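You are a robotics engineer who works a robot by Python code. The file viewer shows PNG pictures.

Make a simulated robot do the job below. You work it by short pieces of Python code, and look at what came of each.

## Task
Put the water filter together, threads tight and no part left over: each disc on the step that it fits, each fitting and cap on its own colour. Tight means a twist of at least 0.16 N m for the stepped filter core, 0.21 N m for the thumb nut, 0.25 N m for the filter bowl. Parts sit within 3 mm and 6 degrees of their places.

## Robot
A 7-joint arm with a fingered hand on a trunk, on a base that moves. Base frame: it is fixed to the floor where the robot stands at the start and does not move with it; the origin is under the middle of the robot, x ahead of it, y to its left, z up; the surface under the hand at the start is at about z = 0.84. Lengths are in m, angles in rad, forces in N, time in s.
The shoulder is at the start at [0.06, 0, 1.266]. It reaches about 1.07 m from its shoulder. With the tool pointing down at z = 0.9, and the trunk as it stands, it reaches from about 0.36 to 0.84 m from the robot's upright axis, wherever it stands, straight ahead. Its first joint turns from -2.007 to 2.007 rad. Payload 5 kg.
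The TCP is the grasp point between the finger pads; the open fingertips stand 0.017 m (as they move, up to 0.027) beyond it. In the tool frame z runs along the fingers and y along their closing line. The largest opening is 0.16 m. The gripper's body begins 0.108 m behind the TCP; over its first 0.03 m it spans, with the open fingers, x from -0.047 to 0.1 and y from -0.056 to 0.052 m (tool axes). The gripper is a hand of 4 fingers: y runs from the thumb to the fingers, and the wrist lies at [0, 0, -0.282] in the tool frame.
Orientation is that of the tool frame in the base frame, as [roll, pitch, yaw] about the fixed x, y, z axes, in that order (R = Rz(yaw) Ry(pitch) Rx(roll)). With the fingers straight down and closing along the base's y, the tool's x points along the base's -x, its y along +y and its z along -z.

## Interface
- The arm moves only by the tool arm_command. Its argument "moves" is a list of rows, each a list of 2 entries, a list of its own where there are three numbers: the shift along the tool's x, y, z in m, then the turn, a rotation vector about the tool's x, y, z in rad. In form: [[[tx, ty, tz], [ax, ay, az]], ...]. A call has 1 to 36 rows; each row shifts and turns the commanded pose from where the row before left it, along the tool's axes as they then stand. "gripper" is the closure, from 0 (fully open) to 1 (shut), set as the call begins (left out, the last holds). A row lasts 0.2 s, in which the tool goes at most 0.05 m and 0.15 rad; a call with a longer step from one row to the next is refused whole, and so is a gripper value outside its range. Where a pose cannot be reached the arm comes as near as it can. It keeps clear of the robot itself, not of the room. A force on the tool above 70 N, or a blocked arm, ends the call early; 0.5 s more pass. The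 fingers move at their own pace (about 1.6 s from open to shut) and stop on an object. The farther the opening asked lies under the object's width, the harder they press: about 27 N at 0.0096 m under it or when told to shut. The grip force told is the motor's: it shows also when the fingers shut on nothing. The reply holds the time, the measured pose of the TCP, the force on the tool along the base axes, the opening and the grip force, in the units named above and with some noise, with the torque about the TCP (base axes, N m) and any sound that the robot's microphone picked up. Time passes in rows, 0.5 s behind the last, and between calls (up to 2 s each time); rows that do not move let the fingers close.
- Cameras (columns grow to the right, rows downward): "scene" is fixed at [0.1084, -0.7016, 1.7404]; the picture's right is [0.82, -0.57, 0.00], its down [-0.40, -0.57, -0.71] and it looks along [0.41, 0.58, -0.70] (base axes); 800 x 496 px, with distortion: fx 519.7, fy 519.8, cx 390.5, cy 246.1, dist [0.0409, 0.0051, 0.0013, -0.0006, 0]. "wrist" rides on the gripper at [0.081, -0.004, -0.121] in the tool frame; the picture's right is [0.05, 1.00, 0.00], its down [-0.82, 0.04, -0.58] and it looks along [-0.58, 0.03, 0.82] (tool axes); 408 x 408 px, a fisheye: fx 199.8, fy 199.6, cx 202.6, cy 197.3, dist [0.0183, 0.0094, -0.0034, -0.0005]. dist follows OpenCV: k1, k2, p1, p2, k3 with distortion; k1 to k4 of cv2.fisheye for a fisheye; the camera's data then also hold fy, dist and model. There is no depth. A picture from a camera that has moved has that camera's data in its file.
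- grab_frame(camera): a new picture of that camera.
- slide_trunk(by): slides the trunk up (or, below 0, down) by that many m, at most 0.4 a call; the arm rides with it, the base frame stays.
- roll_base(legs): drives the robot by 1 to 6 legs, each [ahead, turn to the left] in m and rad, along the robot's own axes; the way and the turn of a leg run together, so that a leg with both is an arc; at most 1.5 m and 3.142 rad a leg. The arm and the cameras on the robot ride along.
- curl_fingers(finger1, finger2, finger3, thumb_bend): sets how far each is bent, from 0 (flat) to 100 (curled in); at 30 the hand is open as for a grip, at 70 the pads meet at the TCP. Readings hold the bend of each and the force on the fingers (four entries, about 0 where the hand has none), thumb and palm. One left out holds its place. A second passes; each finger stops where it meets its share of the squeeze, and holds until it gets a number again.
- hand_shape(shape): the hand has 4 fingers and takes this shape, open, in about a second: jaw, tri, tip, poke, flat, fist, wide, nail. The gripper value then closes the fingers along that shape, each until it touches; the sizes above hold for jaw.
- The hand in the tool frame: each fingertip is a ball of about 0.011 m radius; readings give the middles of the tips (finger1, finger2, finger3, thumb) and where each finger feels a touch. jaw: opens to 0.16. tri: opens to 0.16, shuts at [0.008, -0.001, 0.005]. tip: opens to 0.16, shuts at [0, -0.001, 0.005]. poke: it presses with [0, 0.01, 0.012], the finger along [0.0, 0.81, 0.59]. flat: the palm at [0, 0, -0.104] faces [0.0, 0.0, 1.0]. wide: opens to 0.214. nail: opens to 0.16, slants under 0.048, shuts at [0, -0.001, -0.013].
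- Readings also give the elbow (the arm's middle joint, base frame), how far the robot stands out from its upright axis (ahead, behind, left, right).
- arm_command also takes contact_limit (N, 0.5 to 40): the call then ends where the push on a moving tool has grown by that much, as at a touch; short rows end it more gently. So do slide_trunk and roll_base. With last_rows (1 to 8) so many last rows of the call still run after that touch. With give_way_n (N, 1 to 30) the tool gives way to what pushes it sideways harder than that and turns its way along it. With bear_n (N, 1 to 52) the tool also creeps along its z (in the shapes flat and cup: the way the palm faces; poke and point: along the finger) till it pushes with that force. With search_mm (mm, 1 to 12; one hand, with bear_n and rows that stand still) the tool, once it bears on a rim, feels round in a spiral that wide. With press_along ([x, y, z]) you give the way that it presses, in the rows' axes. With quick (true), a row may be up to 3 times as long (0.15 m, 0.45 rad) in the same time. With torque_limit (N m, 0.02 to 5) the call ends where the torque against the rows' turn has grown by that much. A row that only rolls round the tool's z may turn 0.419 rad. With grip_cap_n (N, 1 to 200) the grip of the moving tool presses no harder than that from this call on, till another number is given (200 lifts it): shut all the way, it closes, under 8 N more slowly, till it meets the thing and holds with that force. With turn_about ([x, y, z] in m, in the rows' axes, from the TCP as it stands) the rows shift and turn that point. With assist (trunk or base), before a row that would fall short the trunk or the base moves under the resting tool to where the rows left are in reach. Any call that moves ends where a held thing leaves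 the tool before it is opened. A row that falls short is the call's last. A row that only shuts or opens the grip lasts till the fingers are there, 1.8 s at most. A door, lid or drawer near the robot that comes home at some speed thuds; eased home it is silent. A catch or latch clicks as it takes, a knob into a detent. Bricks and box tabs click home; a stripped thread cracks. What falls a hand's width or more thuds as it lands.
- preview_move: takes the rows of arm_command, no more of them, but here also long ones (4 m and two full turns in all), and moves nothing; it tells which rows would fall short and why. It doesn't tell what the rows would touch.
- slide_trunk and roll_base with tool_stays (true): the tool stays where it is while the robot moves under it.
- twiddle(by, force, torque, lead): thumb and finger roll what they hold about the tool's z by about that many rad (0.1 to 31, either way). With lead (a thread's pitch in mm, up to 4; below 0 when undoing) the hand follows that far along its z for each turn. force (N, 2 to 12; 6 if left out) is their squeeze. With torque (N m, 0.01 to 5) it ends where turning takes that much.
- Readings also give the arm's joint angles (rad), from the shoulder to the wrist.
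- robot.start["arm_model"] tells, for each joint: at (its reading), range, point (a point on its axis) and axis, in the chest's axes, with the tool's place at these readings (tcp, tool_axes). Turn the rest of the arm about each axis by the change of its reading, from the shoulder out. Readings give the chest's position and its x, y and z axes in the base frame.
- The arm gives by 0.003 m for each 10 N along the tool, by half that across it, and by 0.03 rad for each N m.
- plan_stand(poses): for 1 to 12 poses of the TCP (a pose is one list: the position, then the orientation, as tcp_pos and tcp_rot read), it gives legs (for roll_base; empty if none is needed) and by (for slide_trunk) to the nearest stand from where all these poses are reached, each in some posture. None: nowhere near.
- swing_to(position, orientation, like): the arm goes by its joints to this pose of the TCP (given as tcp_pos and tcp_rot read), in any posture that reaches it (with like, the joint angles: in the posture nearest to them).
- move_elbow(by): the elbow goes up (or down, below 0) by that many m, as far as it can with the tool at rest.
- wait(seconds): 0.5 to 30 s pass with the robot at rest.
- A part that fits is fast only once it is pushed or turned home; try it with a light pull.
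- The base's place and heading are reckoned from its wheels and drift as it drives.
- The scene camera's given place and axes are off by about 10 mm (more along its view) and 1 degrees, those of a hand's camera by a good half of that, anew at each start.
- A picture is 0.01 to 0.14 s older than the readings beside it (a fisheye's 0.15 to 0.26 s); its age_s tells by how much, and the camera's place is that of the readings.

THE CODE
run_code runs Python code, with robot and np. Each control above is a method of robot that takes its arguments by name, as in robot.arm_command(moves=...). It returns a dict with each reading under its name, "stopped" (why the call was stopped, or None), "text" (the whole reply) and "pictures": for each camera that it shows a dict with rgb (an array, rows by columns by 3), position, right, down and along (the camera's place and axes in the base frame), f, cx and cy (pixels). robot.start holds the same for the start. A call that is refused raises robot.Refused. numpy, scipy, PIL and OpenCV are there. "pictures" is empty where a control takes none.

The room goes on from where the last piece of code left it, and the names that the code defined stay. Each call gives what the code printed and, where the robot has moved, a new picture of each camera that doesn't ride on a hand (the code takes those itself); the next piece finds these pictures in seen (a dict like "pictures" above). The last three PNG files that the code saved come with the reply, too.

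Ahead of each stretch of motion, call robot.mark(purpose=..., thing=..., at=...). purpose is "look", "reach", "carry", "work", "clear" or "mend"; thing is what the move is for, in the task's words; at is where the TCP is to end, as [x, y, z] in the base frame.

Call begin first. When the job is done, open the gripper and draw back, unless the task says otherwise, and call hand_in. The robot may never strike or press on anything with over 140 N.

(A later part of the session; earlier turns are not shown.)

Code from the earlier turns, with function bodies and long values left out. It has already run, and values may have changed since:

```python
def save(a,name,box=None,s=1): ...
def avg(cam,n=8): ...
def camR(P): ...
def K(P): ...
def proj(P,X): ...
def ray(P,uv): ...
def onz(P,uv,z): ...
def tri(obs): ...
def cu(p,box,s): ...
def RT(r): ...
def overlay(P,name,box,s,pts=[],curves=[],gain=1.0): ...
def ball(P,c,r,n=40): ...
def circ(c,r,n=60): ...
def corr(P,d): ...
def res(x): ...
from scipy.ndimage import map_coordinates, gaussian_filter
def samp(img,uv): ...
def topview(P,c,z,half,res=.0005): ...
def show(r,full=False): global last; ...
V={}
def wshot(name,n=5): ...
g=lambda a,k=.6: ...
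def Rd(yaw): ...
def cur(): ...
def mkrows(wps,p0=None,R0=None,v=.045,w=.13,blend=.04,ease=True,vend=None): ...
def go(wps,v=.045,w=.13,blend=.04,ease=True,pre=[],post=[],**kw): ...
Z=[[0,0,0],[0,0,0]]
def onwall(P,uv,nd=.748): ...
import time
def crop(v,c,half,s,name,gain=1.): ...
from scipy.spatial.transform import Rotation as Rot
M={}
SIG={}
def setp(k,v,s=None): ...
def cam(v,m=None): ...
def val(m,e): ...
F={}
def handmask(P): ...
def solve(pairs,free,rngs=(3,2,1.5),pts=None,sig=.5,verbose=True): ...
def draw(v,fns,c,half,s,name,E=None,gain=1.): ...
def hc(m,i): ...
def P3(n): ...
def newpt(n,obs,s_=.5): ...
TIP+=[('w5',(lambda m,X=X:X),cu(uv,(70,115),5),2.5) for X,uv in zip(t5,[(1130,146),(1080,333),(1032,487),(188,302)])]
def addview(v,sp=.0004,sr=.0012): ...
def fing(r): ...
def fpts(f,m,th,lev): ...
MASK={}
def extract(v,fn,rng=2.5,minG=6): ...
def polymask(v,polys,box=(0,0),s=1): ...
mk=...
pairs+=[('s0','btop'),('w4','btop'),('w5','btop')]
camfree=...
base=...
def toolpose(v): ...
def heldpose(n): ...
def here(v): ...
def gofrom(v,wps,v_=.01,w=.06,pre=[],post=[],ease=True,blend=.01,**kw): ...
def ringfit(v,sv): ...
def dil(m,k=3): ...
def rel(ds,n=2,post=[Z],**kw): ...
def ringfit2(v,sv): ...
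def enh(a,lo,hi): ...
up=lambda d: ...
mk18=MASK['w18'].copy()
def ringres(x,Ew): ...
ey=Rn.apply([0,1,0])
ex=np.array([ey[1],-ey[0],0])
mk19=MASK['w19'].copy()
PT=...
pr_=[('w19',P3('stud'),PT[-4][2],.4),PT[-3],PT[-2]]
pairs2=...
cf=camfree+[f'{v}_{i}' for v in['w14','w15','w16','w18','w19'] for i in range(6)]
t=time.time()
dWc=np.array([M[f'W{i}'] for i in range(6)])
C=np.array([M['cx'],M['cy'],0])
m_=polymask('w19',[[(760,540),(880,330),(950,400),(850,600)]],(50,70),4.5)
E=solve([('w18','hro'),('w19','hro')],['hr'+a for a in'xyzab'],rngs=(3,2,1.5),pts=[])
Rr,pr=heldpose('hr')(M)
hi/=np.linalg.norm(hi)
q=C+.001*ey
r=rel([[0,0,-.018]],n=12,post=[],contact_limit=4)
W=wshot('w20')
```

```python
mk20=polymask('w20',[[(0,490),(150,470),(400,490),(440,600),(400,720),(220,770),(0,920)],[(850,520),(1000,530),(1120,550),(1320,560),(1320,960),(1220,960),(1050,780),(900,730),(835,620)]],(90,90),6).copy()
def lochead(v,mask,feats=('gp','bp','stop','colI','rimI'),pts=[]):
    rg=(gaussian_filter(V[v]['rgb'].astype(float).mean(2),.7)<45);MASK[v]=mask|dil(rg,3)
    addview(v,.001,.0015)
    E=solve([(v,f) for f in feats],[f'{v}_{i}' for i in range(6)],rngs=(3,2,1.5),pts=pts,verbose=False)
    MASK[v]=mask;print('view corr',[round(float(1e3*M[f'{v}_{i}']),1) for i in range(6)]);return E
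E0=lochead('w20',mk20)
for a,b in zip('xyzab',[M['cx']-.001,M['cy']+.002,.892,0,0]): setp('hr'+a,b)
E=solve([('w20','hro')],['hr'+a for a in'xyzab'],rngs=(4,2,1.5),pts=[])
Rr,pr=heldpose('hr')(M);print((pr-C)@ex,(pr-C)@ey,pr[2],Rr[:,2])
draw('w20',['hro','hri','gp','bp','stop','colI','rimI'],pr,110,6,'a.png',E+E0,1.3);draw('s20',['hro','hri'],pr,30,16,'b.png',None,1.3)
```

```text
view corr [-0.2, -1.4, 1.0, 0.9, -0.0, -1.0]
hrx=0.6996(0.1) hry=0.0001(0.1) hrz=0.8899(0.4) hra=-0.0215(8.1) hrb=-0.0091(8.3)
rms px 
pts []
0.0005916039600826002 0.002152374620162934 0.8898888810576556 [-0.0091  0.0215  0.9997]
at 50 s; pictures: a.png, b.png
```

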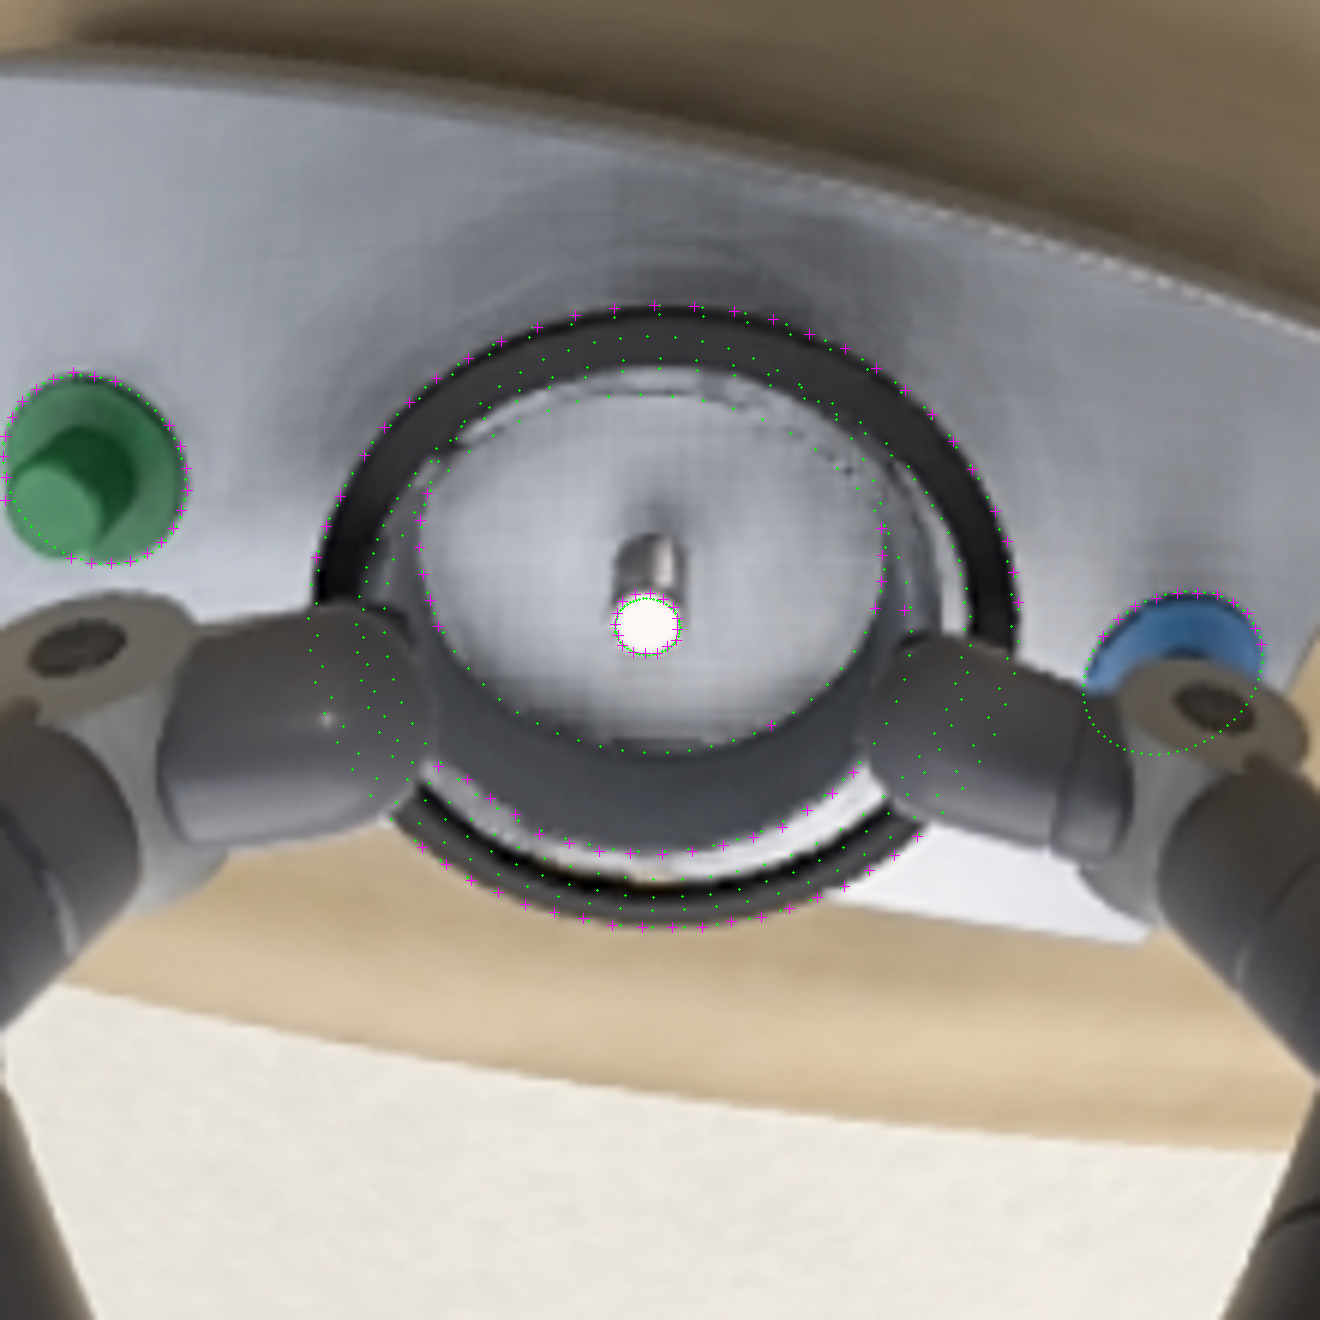

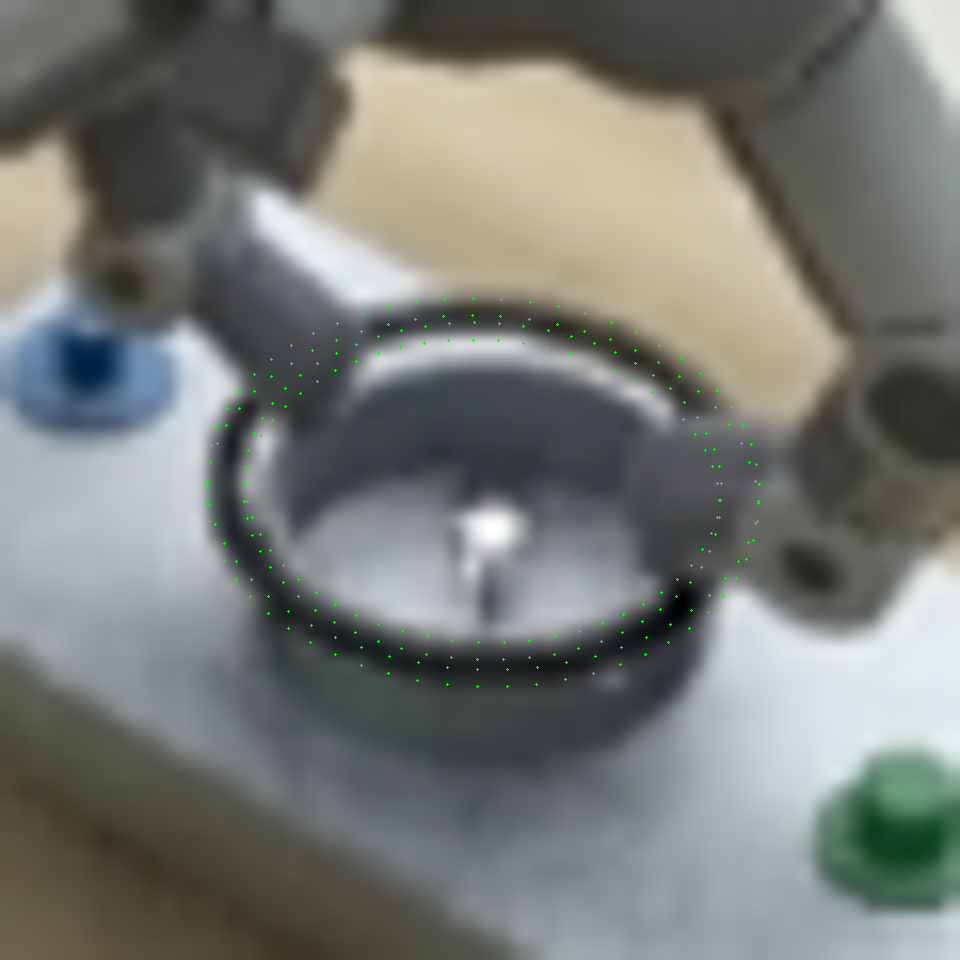

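```python
r=rel([-.0003*ex-.0026*ey],n=6,post=[Z]*5,bear_n=2.5);fing(r)
W=wshot('w21');addview('w21');overlay(W,'a.png',(90,90,310,250),6,[],[],1.3)
V['s21']=avg('scene',5);save(g(V['s21']['rgb'],.8),'b.png',(390,190,470,260),12)
```

```text
t 52.9 pos [0.6984, -0.0017, 0.8892] rot [-3.138, -0.001, -2.705] F [0.8, 0.3, 1.9] M [-0.11, 0.0, 0.03] op 0.0436 gf 0.0  
   > mean force: [0.4, -0.04, 0.84]
   > touch: [-, -, -, [0.0077, -0.0352, -0.0017]]
   > stops so far: 1
  tips [[0.0304, 0.1243, -0.0138], [0.0003, 0.0332, -0.0119], [-0.0297, 0.1247, -0.0152], [0.0003, -0.0352, -0.0139]] ff [0.0, 0.0, 0.0, 0.0, 2.7, 0.0] bend [2.0, 63.0, 1.0, 47.0]
at 53 s; pictures: scene, a.png, b.png
```

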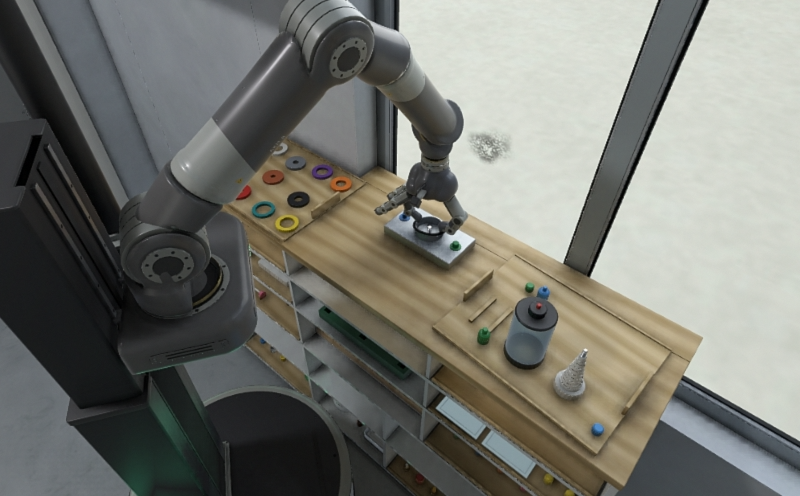

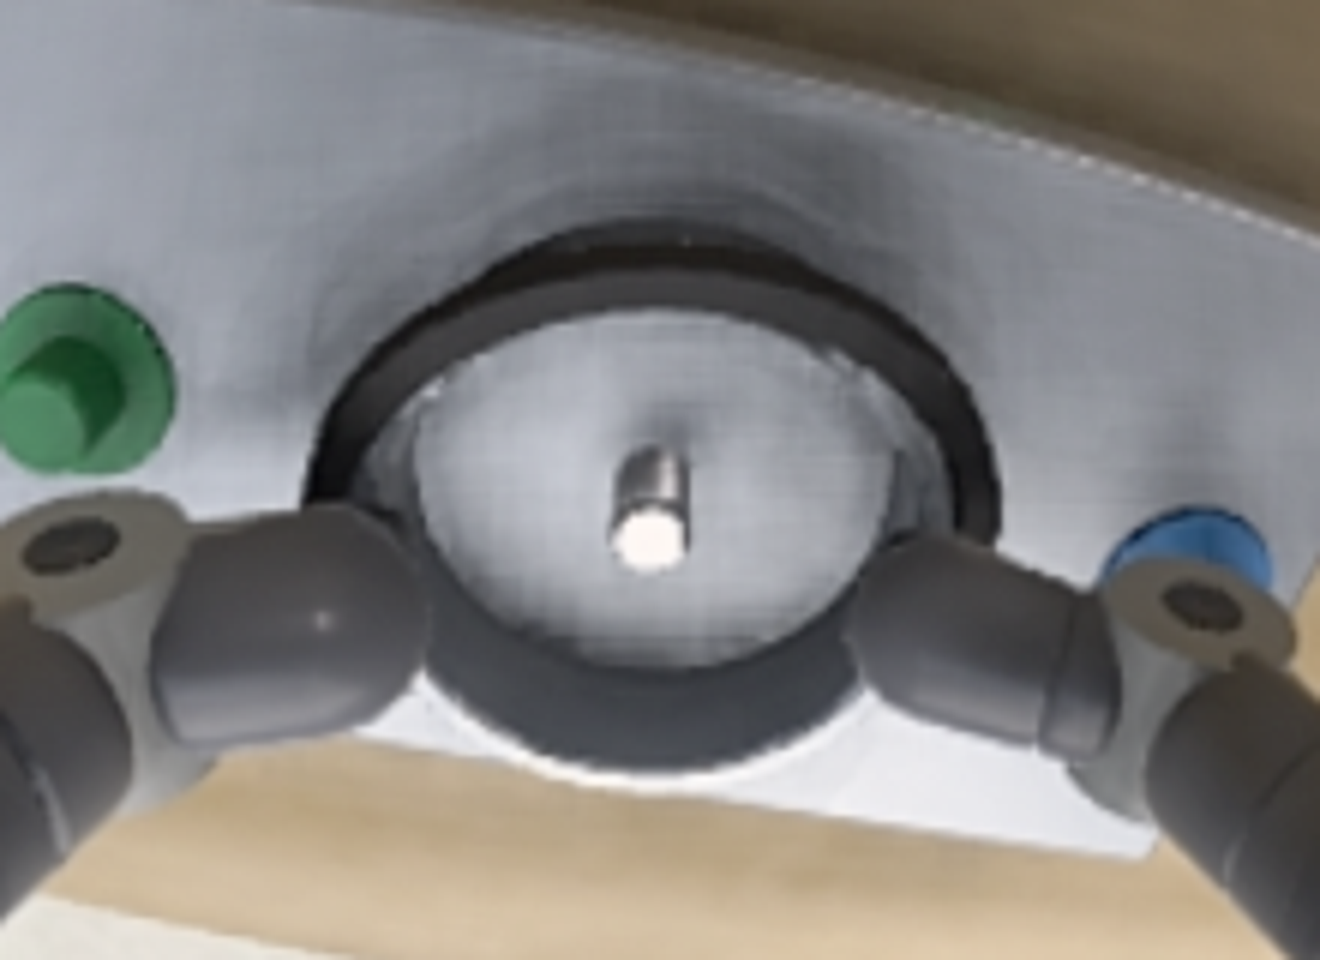

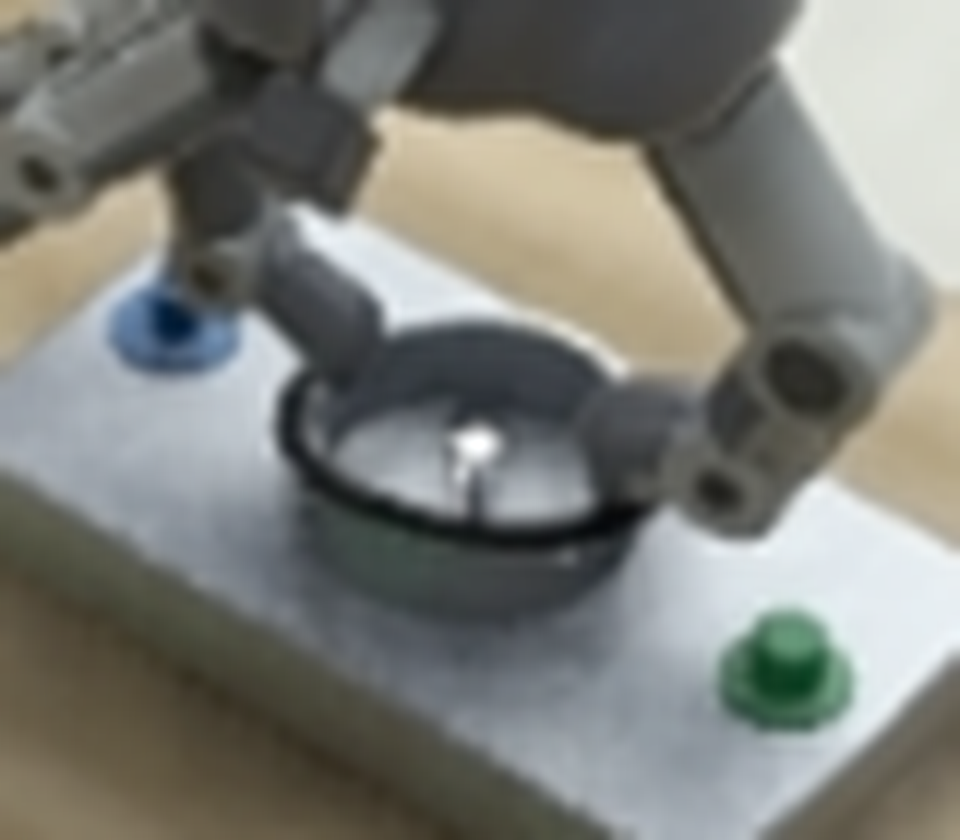

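```python
r=rel([[0,0,.008],[0,0,.006]],n=2,post=[],);
r=show(robot.arm_command(moves=[Z]*3,gripper=.40));fing(r)
W=wshot('w22');addview('w22');overlay(W,'a.png',(50,70,350,270),4.5,[],[],1.3)
V['s22']=avg('scene',5);save(g(V['s22']['rgb'],.8),'b.png',(390,190,470,260),12)
```

```text
t 54.1 pos [0.6983, -0.0019, 0.9014] rot [-3.139, -0.001, -2.705] F [0.3, 0.8, 0.6] M [0.03, -0.02, 0.02] op 0.0472 gf 0.1  
   > stops so far: 1
t 55.5 pos [0.6983, -0.0019, 0.9012] rot [-3.139, -0.003, -2.705] F [0.7, -0.6, -0.3] M [0.0, 0.0, 0.0] op 0.0945 gf 0.0  
   > mean force: [-0.13, 0.0, 0.01]
   > stops so far: 1
  tips [[0.0304, 0.1243, -0.0138], [0.0002, 0.0589, 0.0067], [-0.0297, 0.1247, -0.0152], [0.0009, -0.061, 0.0042]] ff [0.1, 0.0, 0.0, 0.0, 0.1, 0.0] bend [2.0, 46.0, 1.0, 47.0]
at 56 s; pictures: scene, a.png, b.png
```

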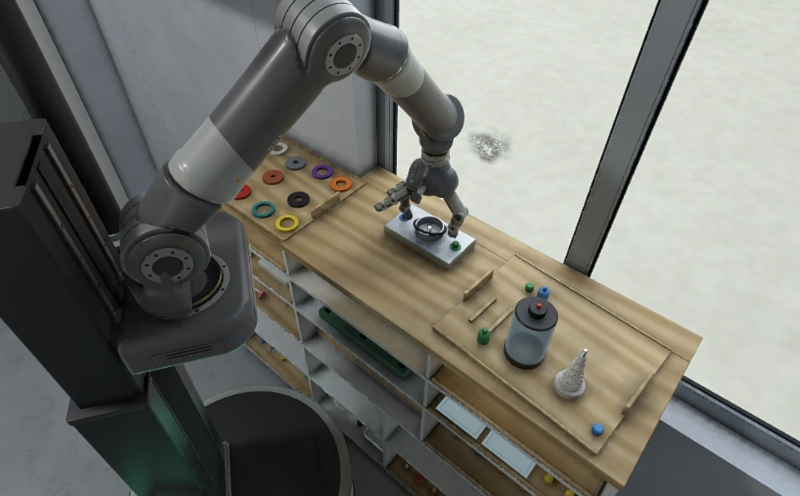

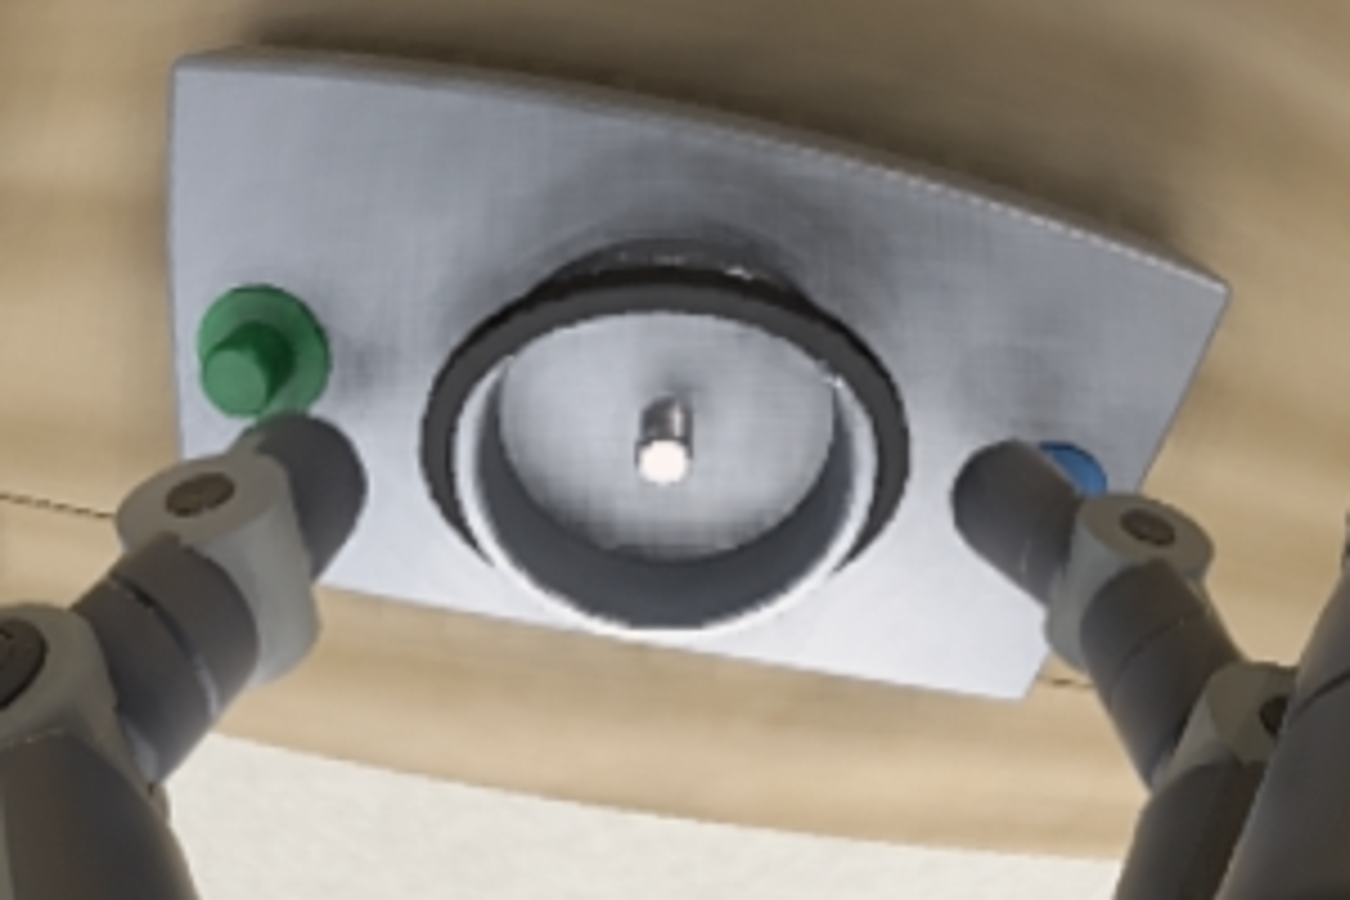

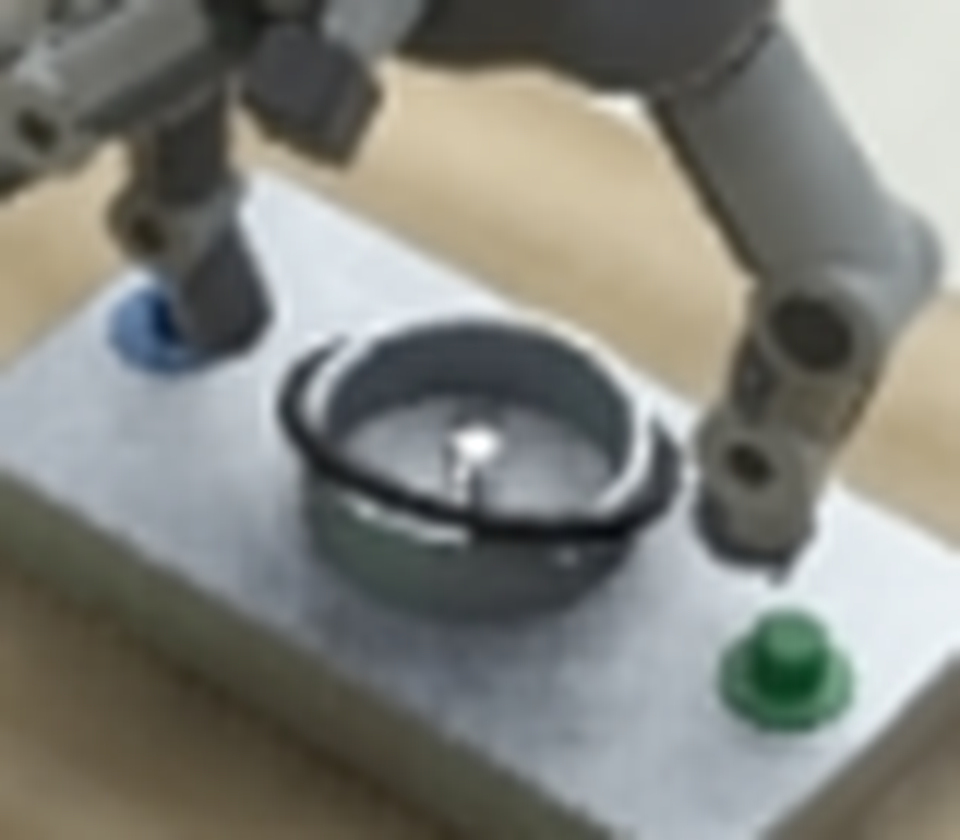

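```python
mk22=polymask('w22',[[(0,590),(100,480),(290,400),(385,460),(330,600),(330,660),(170,800),(200,900),(0,900)],[(935,490),(1010,425),(1090,490),(1220,500),(1350,650),(1350,900),(1110,900),(1030,640),(950,560)]],(50,70),4.5).copy()
E0=lochead('w22',mk22)
m_=polymask('w22',[[(430,560),(900,560),(900,700),(430,700)],[(520,200),(800,200),(830,310),(760,262),(560,262),(510,305)]],(50,70),4.5);MASK['w22']=m_|mk22
for a,b in zip('xyzab',[M['cx']+.002,M['cy']+.001,.884,-.3*ex[1],.3*ex[0]]): setp('hr'+a,b)
E=solve([('w22','hro'),('w22','hri')],['hr'+a for a in'xyzab'],rngs=(5,3,2,1.5),pts=[])
Rr,pr=heldpose('hr')(M);print((pr-C)@ex,(pr-C)@ey,pr[2],Rr[:,2]@ex,Rr[:,2]@ey)
draw('w22',['hro','hri','gp','stop','colI','rimI'],pr,80,8,'a.png',E+E0,1.3);draw('s22',['hro','hri'],pr,30,16,'b.png',None,1.3)
```

```text
view corr [-0.4, -1.1, 0.0, 0.8, -0.5, -0.4]
hrx=0.7018(0.2) hry=-0.0012(0.1) hrz=0.8828(0.3) hra=-0.1436(5.7) hrb=0.2926(7.2)
rms px 
pts []
0.0019223484454867986 -7.503470244923951e-05 0.8827972460579385 0.3201069409232272 -0.00442795134653657
at 56 s; pictures: a.png, b.png
```

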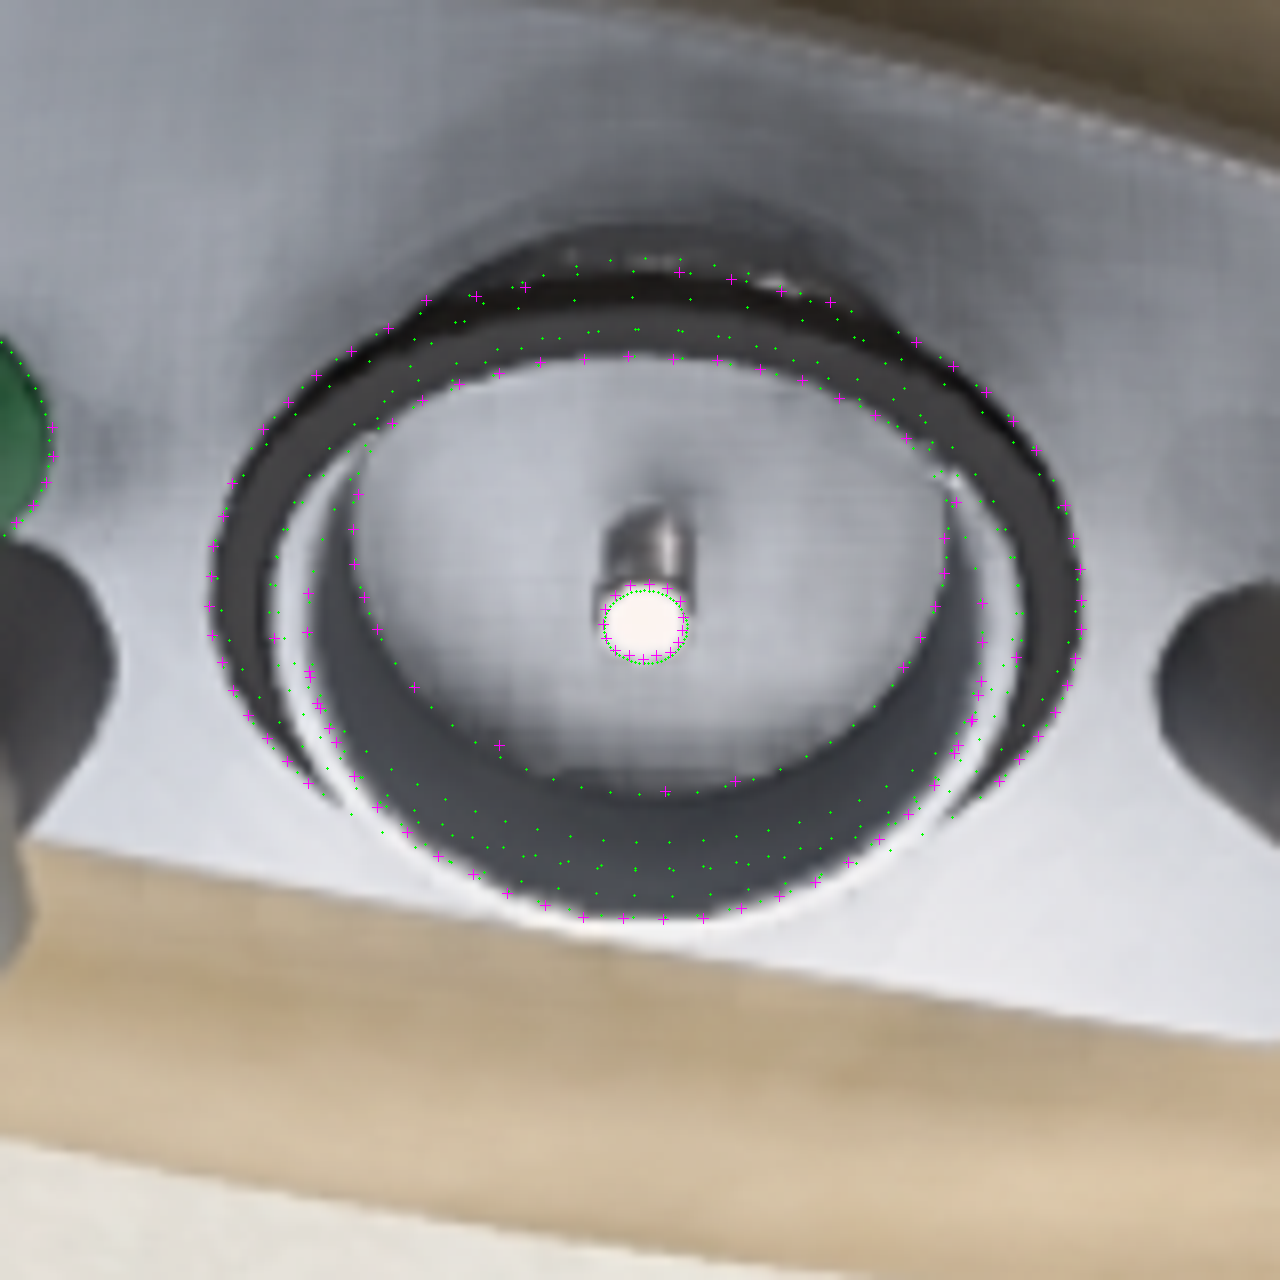

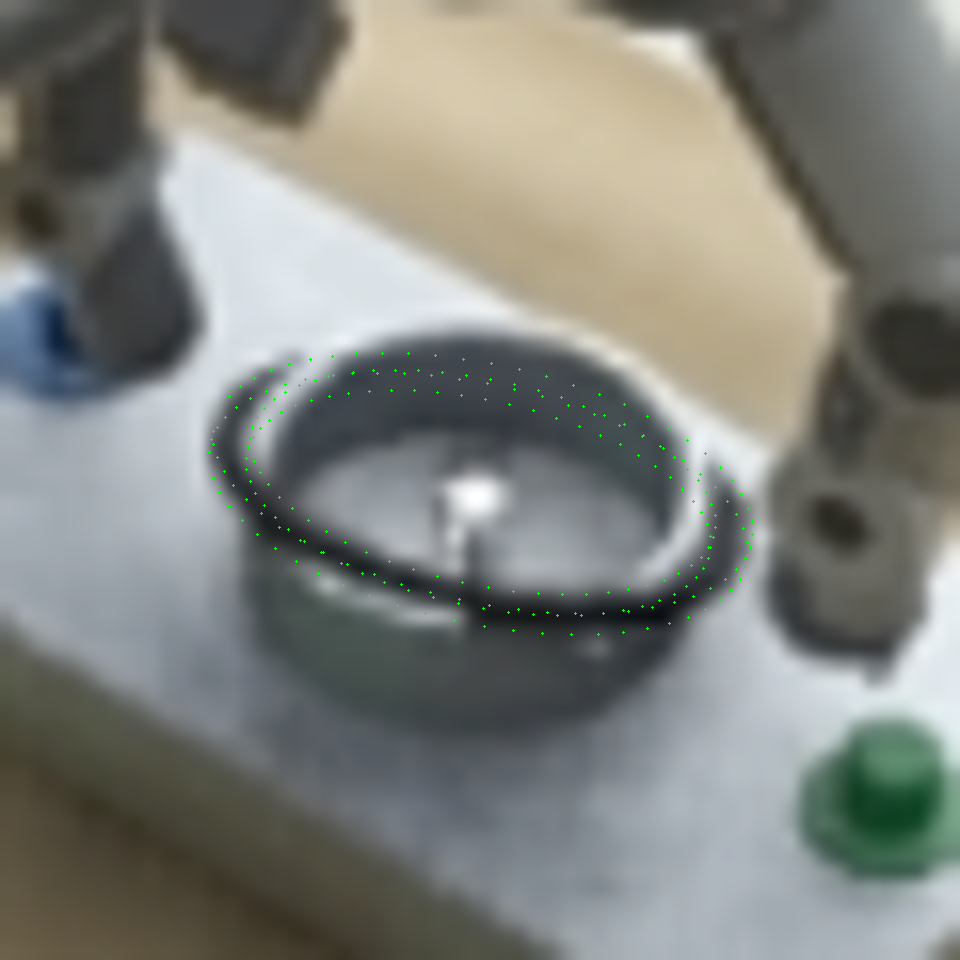

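```python
def truepose(v):
    P=cam(v);W=corr(V[v],dWc);R0_,p0_=toolpose(v);dR=camR(P)@camR(W).T
    return P['position']+dR@(p0_-W['position']),Rot.from_matrix(dR@R0_)
p,R=truepose('w22');print(p,R.as_euler('xyz'))
tgt=pr-R.apply([0,-.001,.0055])
r=gofrom((p,R),[(tgt,R)],.005,gripper=.44,post=[Z]);fing(r);print(tgt)
r=show(robot.arm_command(moves=[Z]*2,gripper=.56,grip_cap_n=5));fing(r)
W=wshot('w23');addview('w23');overlay(W,'a.png',(70,90,330,250),5,[],[],1.3)
```

```text
[ 0.6985 -0.0029  0.899 ] [-3.1395 -0.0011 -2.7053]
t 56.7 pos [0.7013, 0.0002, 0.8907] rot [-3.139, -0.003, -2.705] F [-0.1, -0.4, 0.6] M [0.02, -0.02, 0.0] op 0.0895 gf 0.0  
   > stops so far: 1
  tips [[0.0304, 0.1243, -0.0138], [0.0001, 0.0552, 0.0073], [-0.0297, 0.1247, -0.0152], [0.0003, -0.0571, 0.0044]] ff [0.1, 0.1, 0.0, 0.1, 0.0, 0.1] bend [1.0, 48.0, 1.0, 48.0]
[ 0.7014 -0.0003  0.8883]
t 58.2 pos [0.701, -0.0002, 0.8903] rot [-3.139, -0.001, -2.705] F [0.7, 0.6, 0.5] M [0.0, 0.0, 0.02] op 0.0776 gf 5.0  
   > mean force: [-0.3, 0.17, 0.02]
   > touch: [-, [-0.0001, 0.0409, 0.0064], -, [0.0008, -0.0409, 0.0047]]
   > stops so far: 1
  tips [[0.03, 0.1078, -0.0007], [0.0003, 0.0488, 0.0059], [-0.0295, 0.1088, -0.0029], [-0.0005, -0.052, 0.0048]] ff [0.1, 4.5, 0.0, 0.0, 4.4, 0.0] bend [14.0, 51.0, 15.0, 51.0]
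at 58 s; pictures: scene, a.png
```

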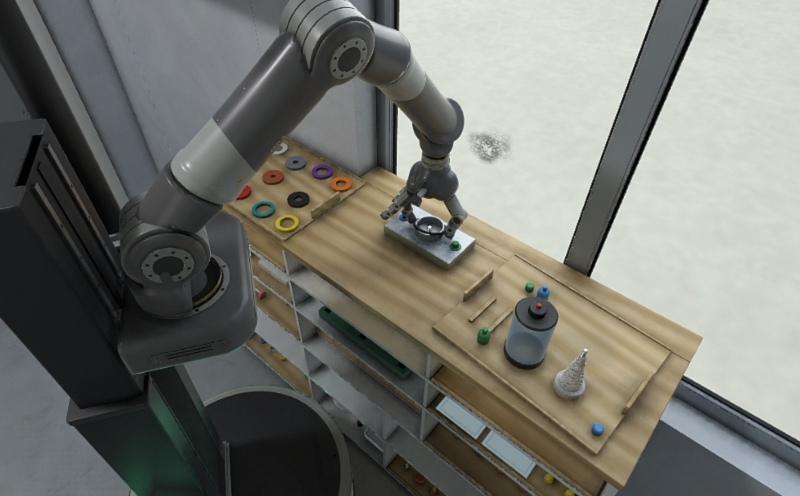

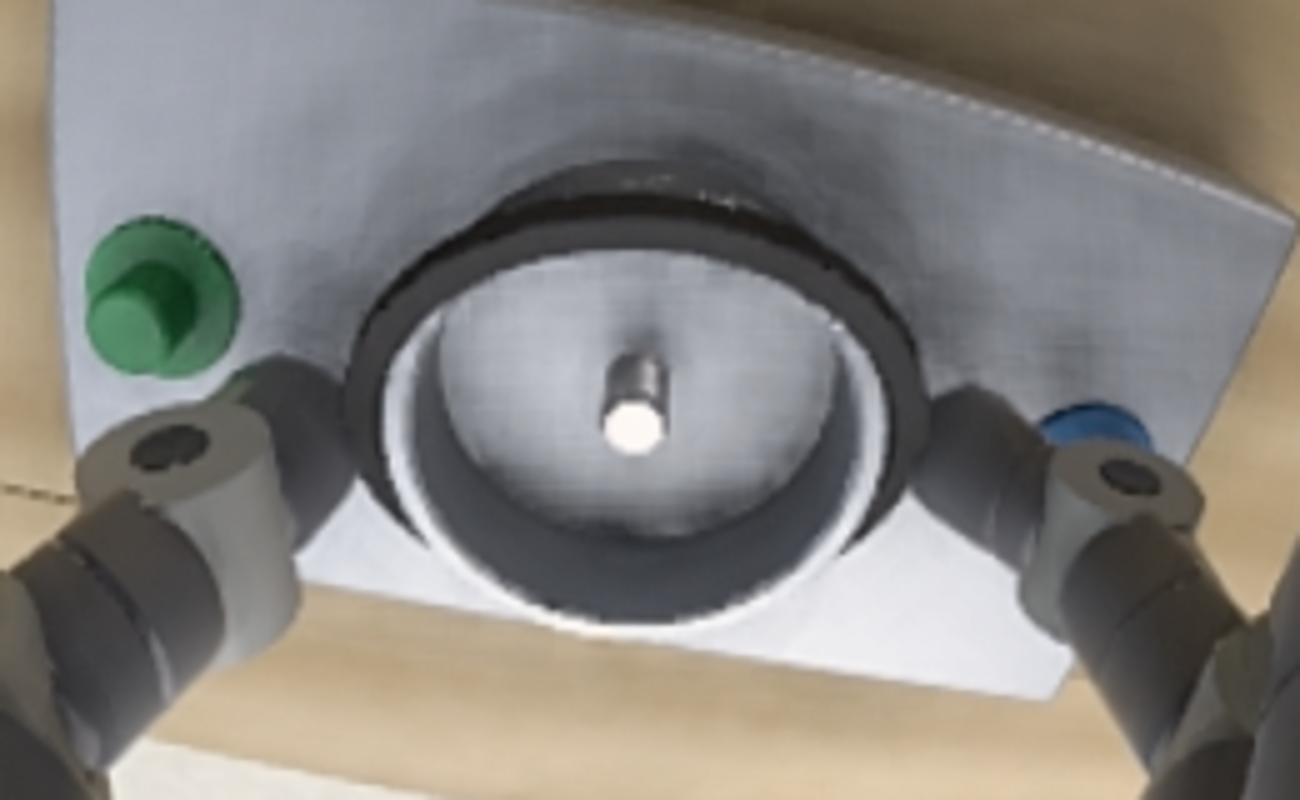

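```python
robot.mark(purpose='carry',thing='O-ring',at=[0.70,-0.002,0.882])
p,R=cur();piv=np.array([0,0,.0058])
def about(p,R,dp,phi):
    R2=R*Rot.from_rotvec([0,phi,0]);return (p+R.apply(piv)+dp-R2.apply(piv),R2)
r=gofrom((p,R),[about(p,R,np.array([0,0,.002]),-.02),about(p,R,-.002*ex+[0,0,.0062],-.2)],.003,.04,blend=.001,post=[Z]);fing(r)
def ringfit3(v,sv,init):
    W=wshot(v);V[sv]=avg('scene',4)
    mk_=polymask(v,[[(0,560),(70,450),(220,380),(290,345),(365,390),(370,490),(310,560),(310,640),(110,790),(0,800)],[(900,400),(970,370),(1060,425),(1210,450),(1300,600),(1300,800),(1140,800),(1010,630),(1000,560),(900,490)]],(70,90),5).copy()
    E0=lochead(v,mk_,('gp','gp','stop','colI','rimI'))
    for a,b in zip('xyzab',init): setp('hr'+a,b)
    E=solve([(v,'hro'),(v,'hri')],['hr'+a for a in'xyzab'],rngs=(4,2,1.5),pts=[])
    Rr,pr=heldpose('hr')(M);print('ring ex,ey,z,tilts',(pr-C)@ex,(pr-C)@ey,pr[2],Rr[:,2]@ex,Rr[:,2]@ey)
    draw(v,['hro','hri','gp','stop','colI','rimI'],pr,80,8,'a.png',E+E0,1.3);draw(sv,['hro','hri'],pr,30,16,'b.png',None,1.3)
ringfit3('w24','s24',[M['cx'],M['cy'],.889,-.125*ex[1],.125*ex[0]])
```

```text
t 60.0 pos [0.6993, -0.0014, 0.8965] rot [-3.139, 0.202, -2.705] F [0.3, -0.7, -0.1] M [-0.01, 0.03, 0.0] op 0.0777 gf 4.5  
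   > touch: [-, [0.0003, 0.0407, 0.0067], -, [-0.0006, -0.0406, 0.0037]]
   > stops so far: 1
  tips [[0.0299, 0.1103, -0.0029], [0.0003, 0.0488, 0.0059], [-0.0301, 0.1003, 0.0022], [-0.0005, -0.052, 0.0048]] ff [0.1, 4.6, 0.0, 0.0, 4.4, 0.0] bend [13.0, 51.0, 23.0, 51.0]
view corr [0.0, -0.8, 1.2, 1.0, -0.2, -0.4]
hrx=0.7006(0.2) hry=-0.0021(0.1) hrz=0.8899(0.3) hra=-0.0605(3.7) hrb=0.1155(3.9)
rms px w24.hri:0.36
pts []
ring ex,ey,z,tilts 0.00046596504014151136 -0.00027875430209831905 0.8898667581109734 0.1299825280400713 0.0016363869080688626
at 60 s; pictures: scene, a.png, b.png
```

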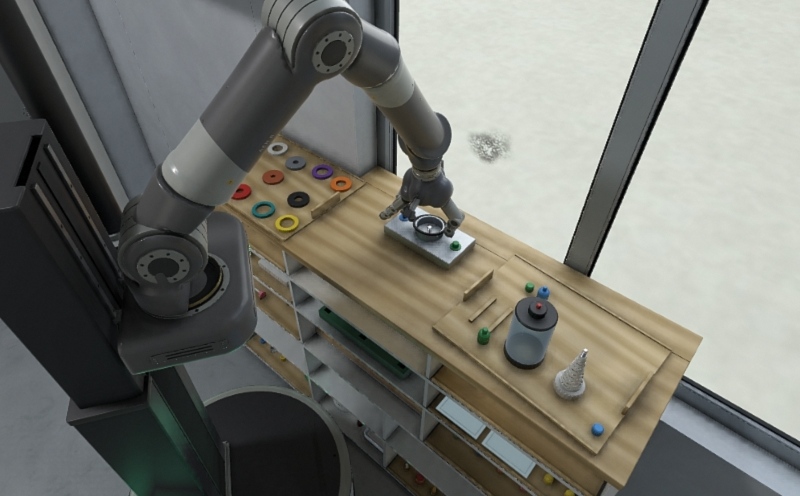

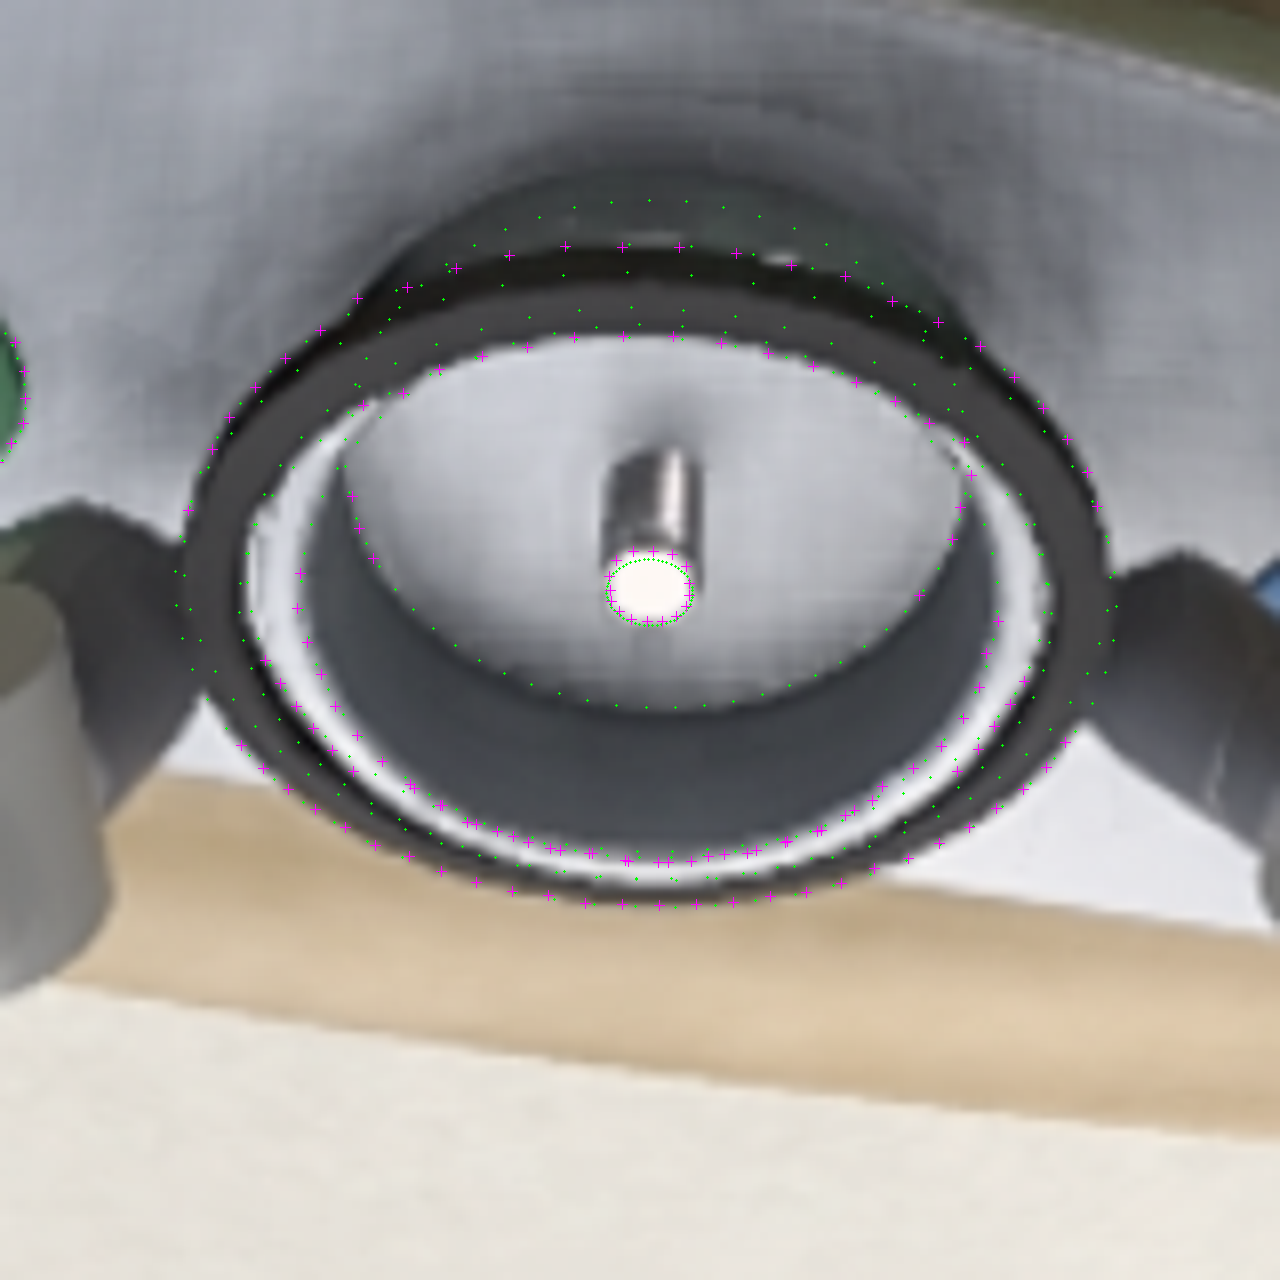

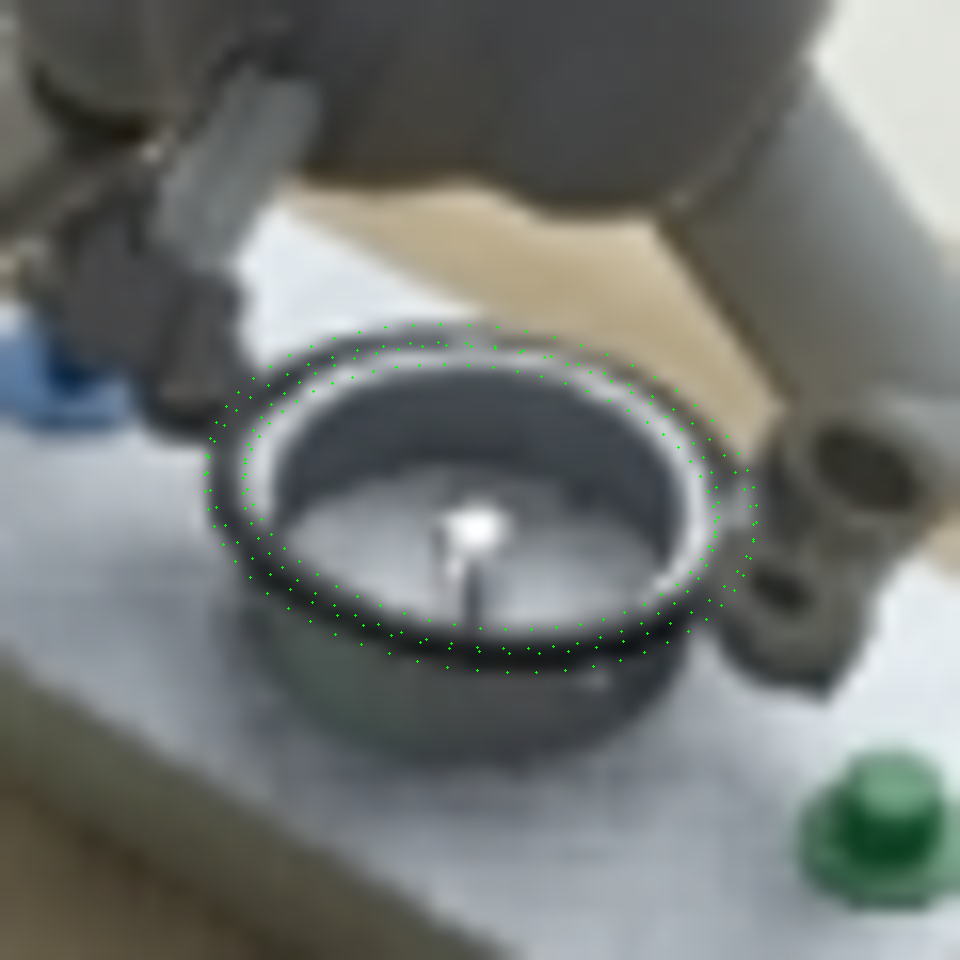

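```python
p,R=cur()
d=-.0009*ex+.0002*ey
r=gofrom((p,R),[about(p,R,d,-.01),about(p,R,d+[0,0,-.0042],-.115),about(p,R,d*.7+[0,0,-.0068],-.125)],.002,.03,blend=.0005,post=[Z]);fing(r)
ringfit3('w25','s25',[M['cx'],M['cy'],.883,0,0])
```

```text
t 61.7 pos [0.6978, -0.0027, 0.8897] rot [-3.138, 0.32, -2.705] F [0.9, 0.7, 0.8] M [-0.02, 0.01, 0.0] op 0.0777 gf 4.9  
   > touch: [-, [-0.0007, 0.0411, 0.0059], -, [-0.0005, -0.0402, 0.0043]]
   > stops so far: 1
  tips [[0.0299, 0.1103, -0.0029], [0.0003, 0.0488, 0.0059], [-0.0301, 0.1003, 0.0022], [-0.0005, -0.052, 0.0048]] ff [0.1, 4.5, 0.0, 0.0, 4.5, 0.1] bend [13.0, 51.0, 23.0, 50.0]
view corr [-0.8, -0.1, -0.3, 0.6, -0.5, 0.6]
hrx=0.7002(0.3) hry=-0.0020(0.2) hrz=0.8832(0.3) hra=-0.0010(4.9) hrb=0.0292(4.6)
rms px w25.hri:0.38
pts []
ring ex,ey,z,tilts 0.00018598678254519815 -7.349591138774121e-05 0.8831703138214043 0.026516404856639628 -0.012313724927352216
at 62 s; pictures: scene, a.png, b.png
```

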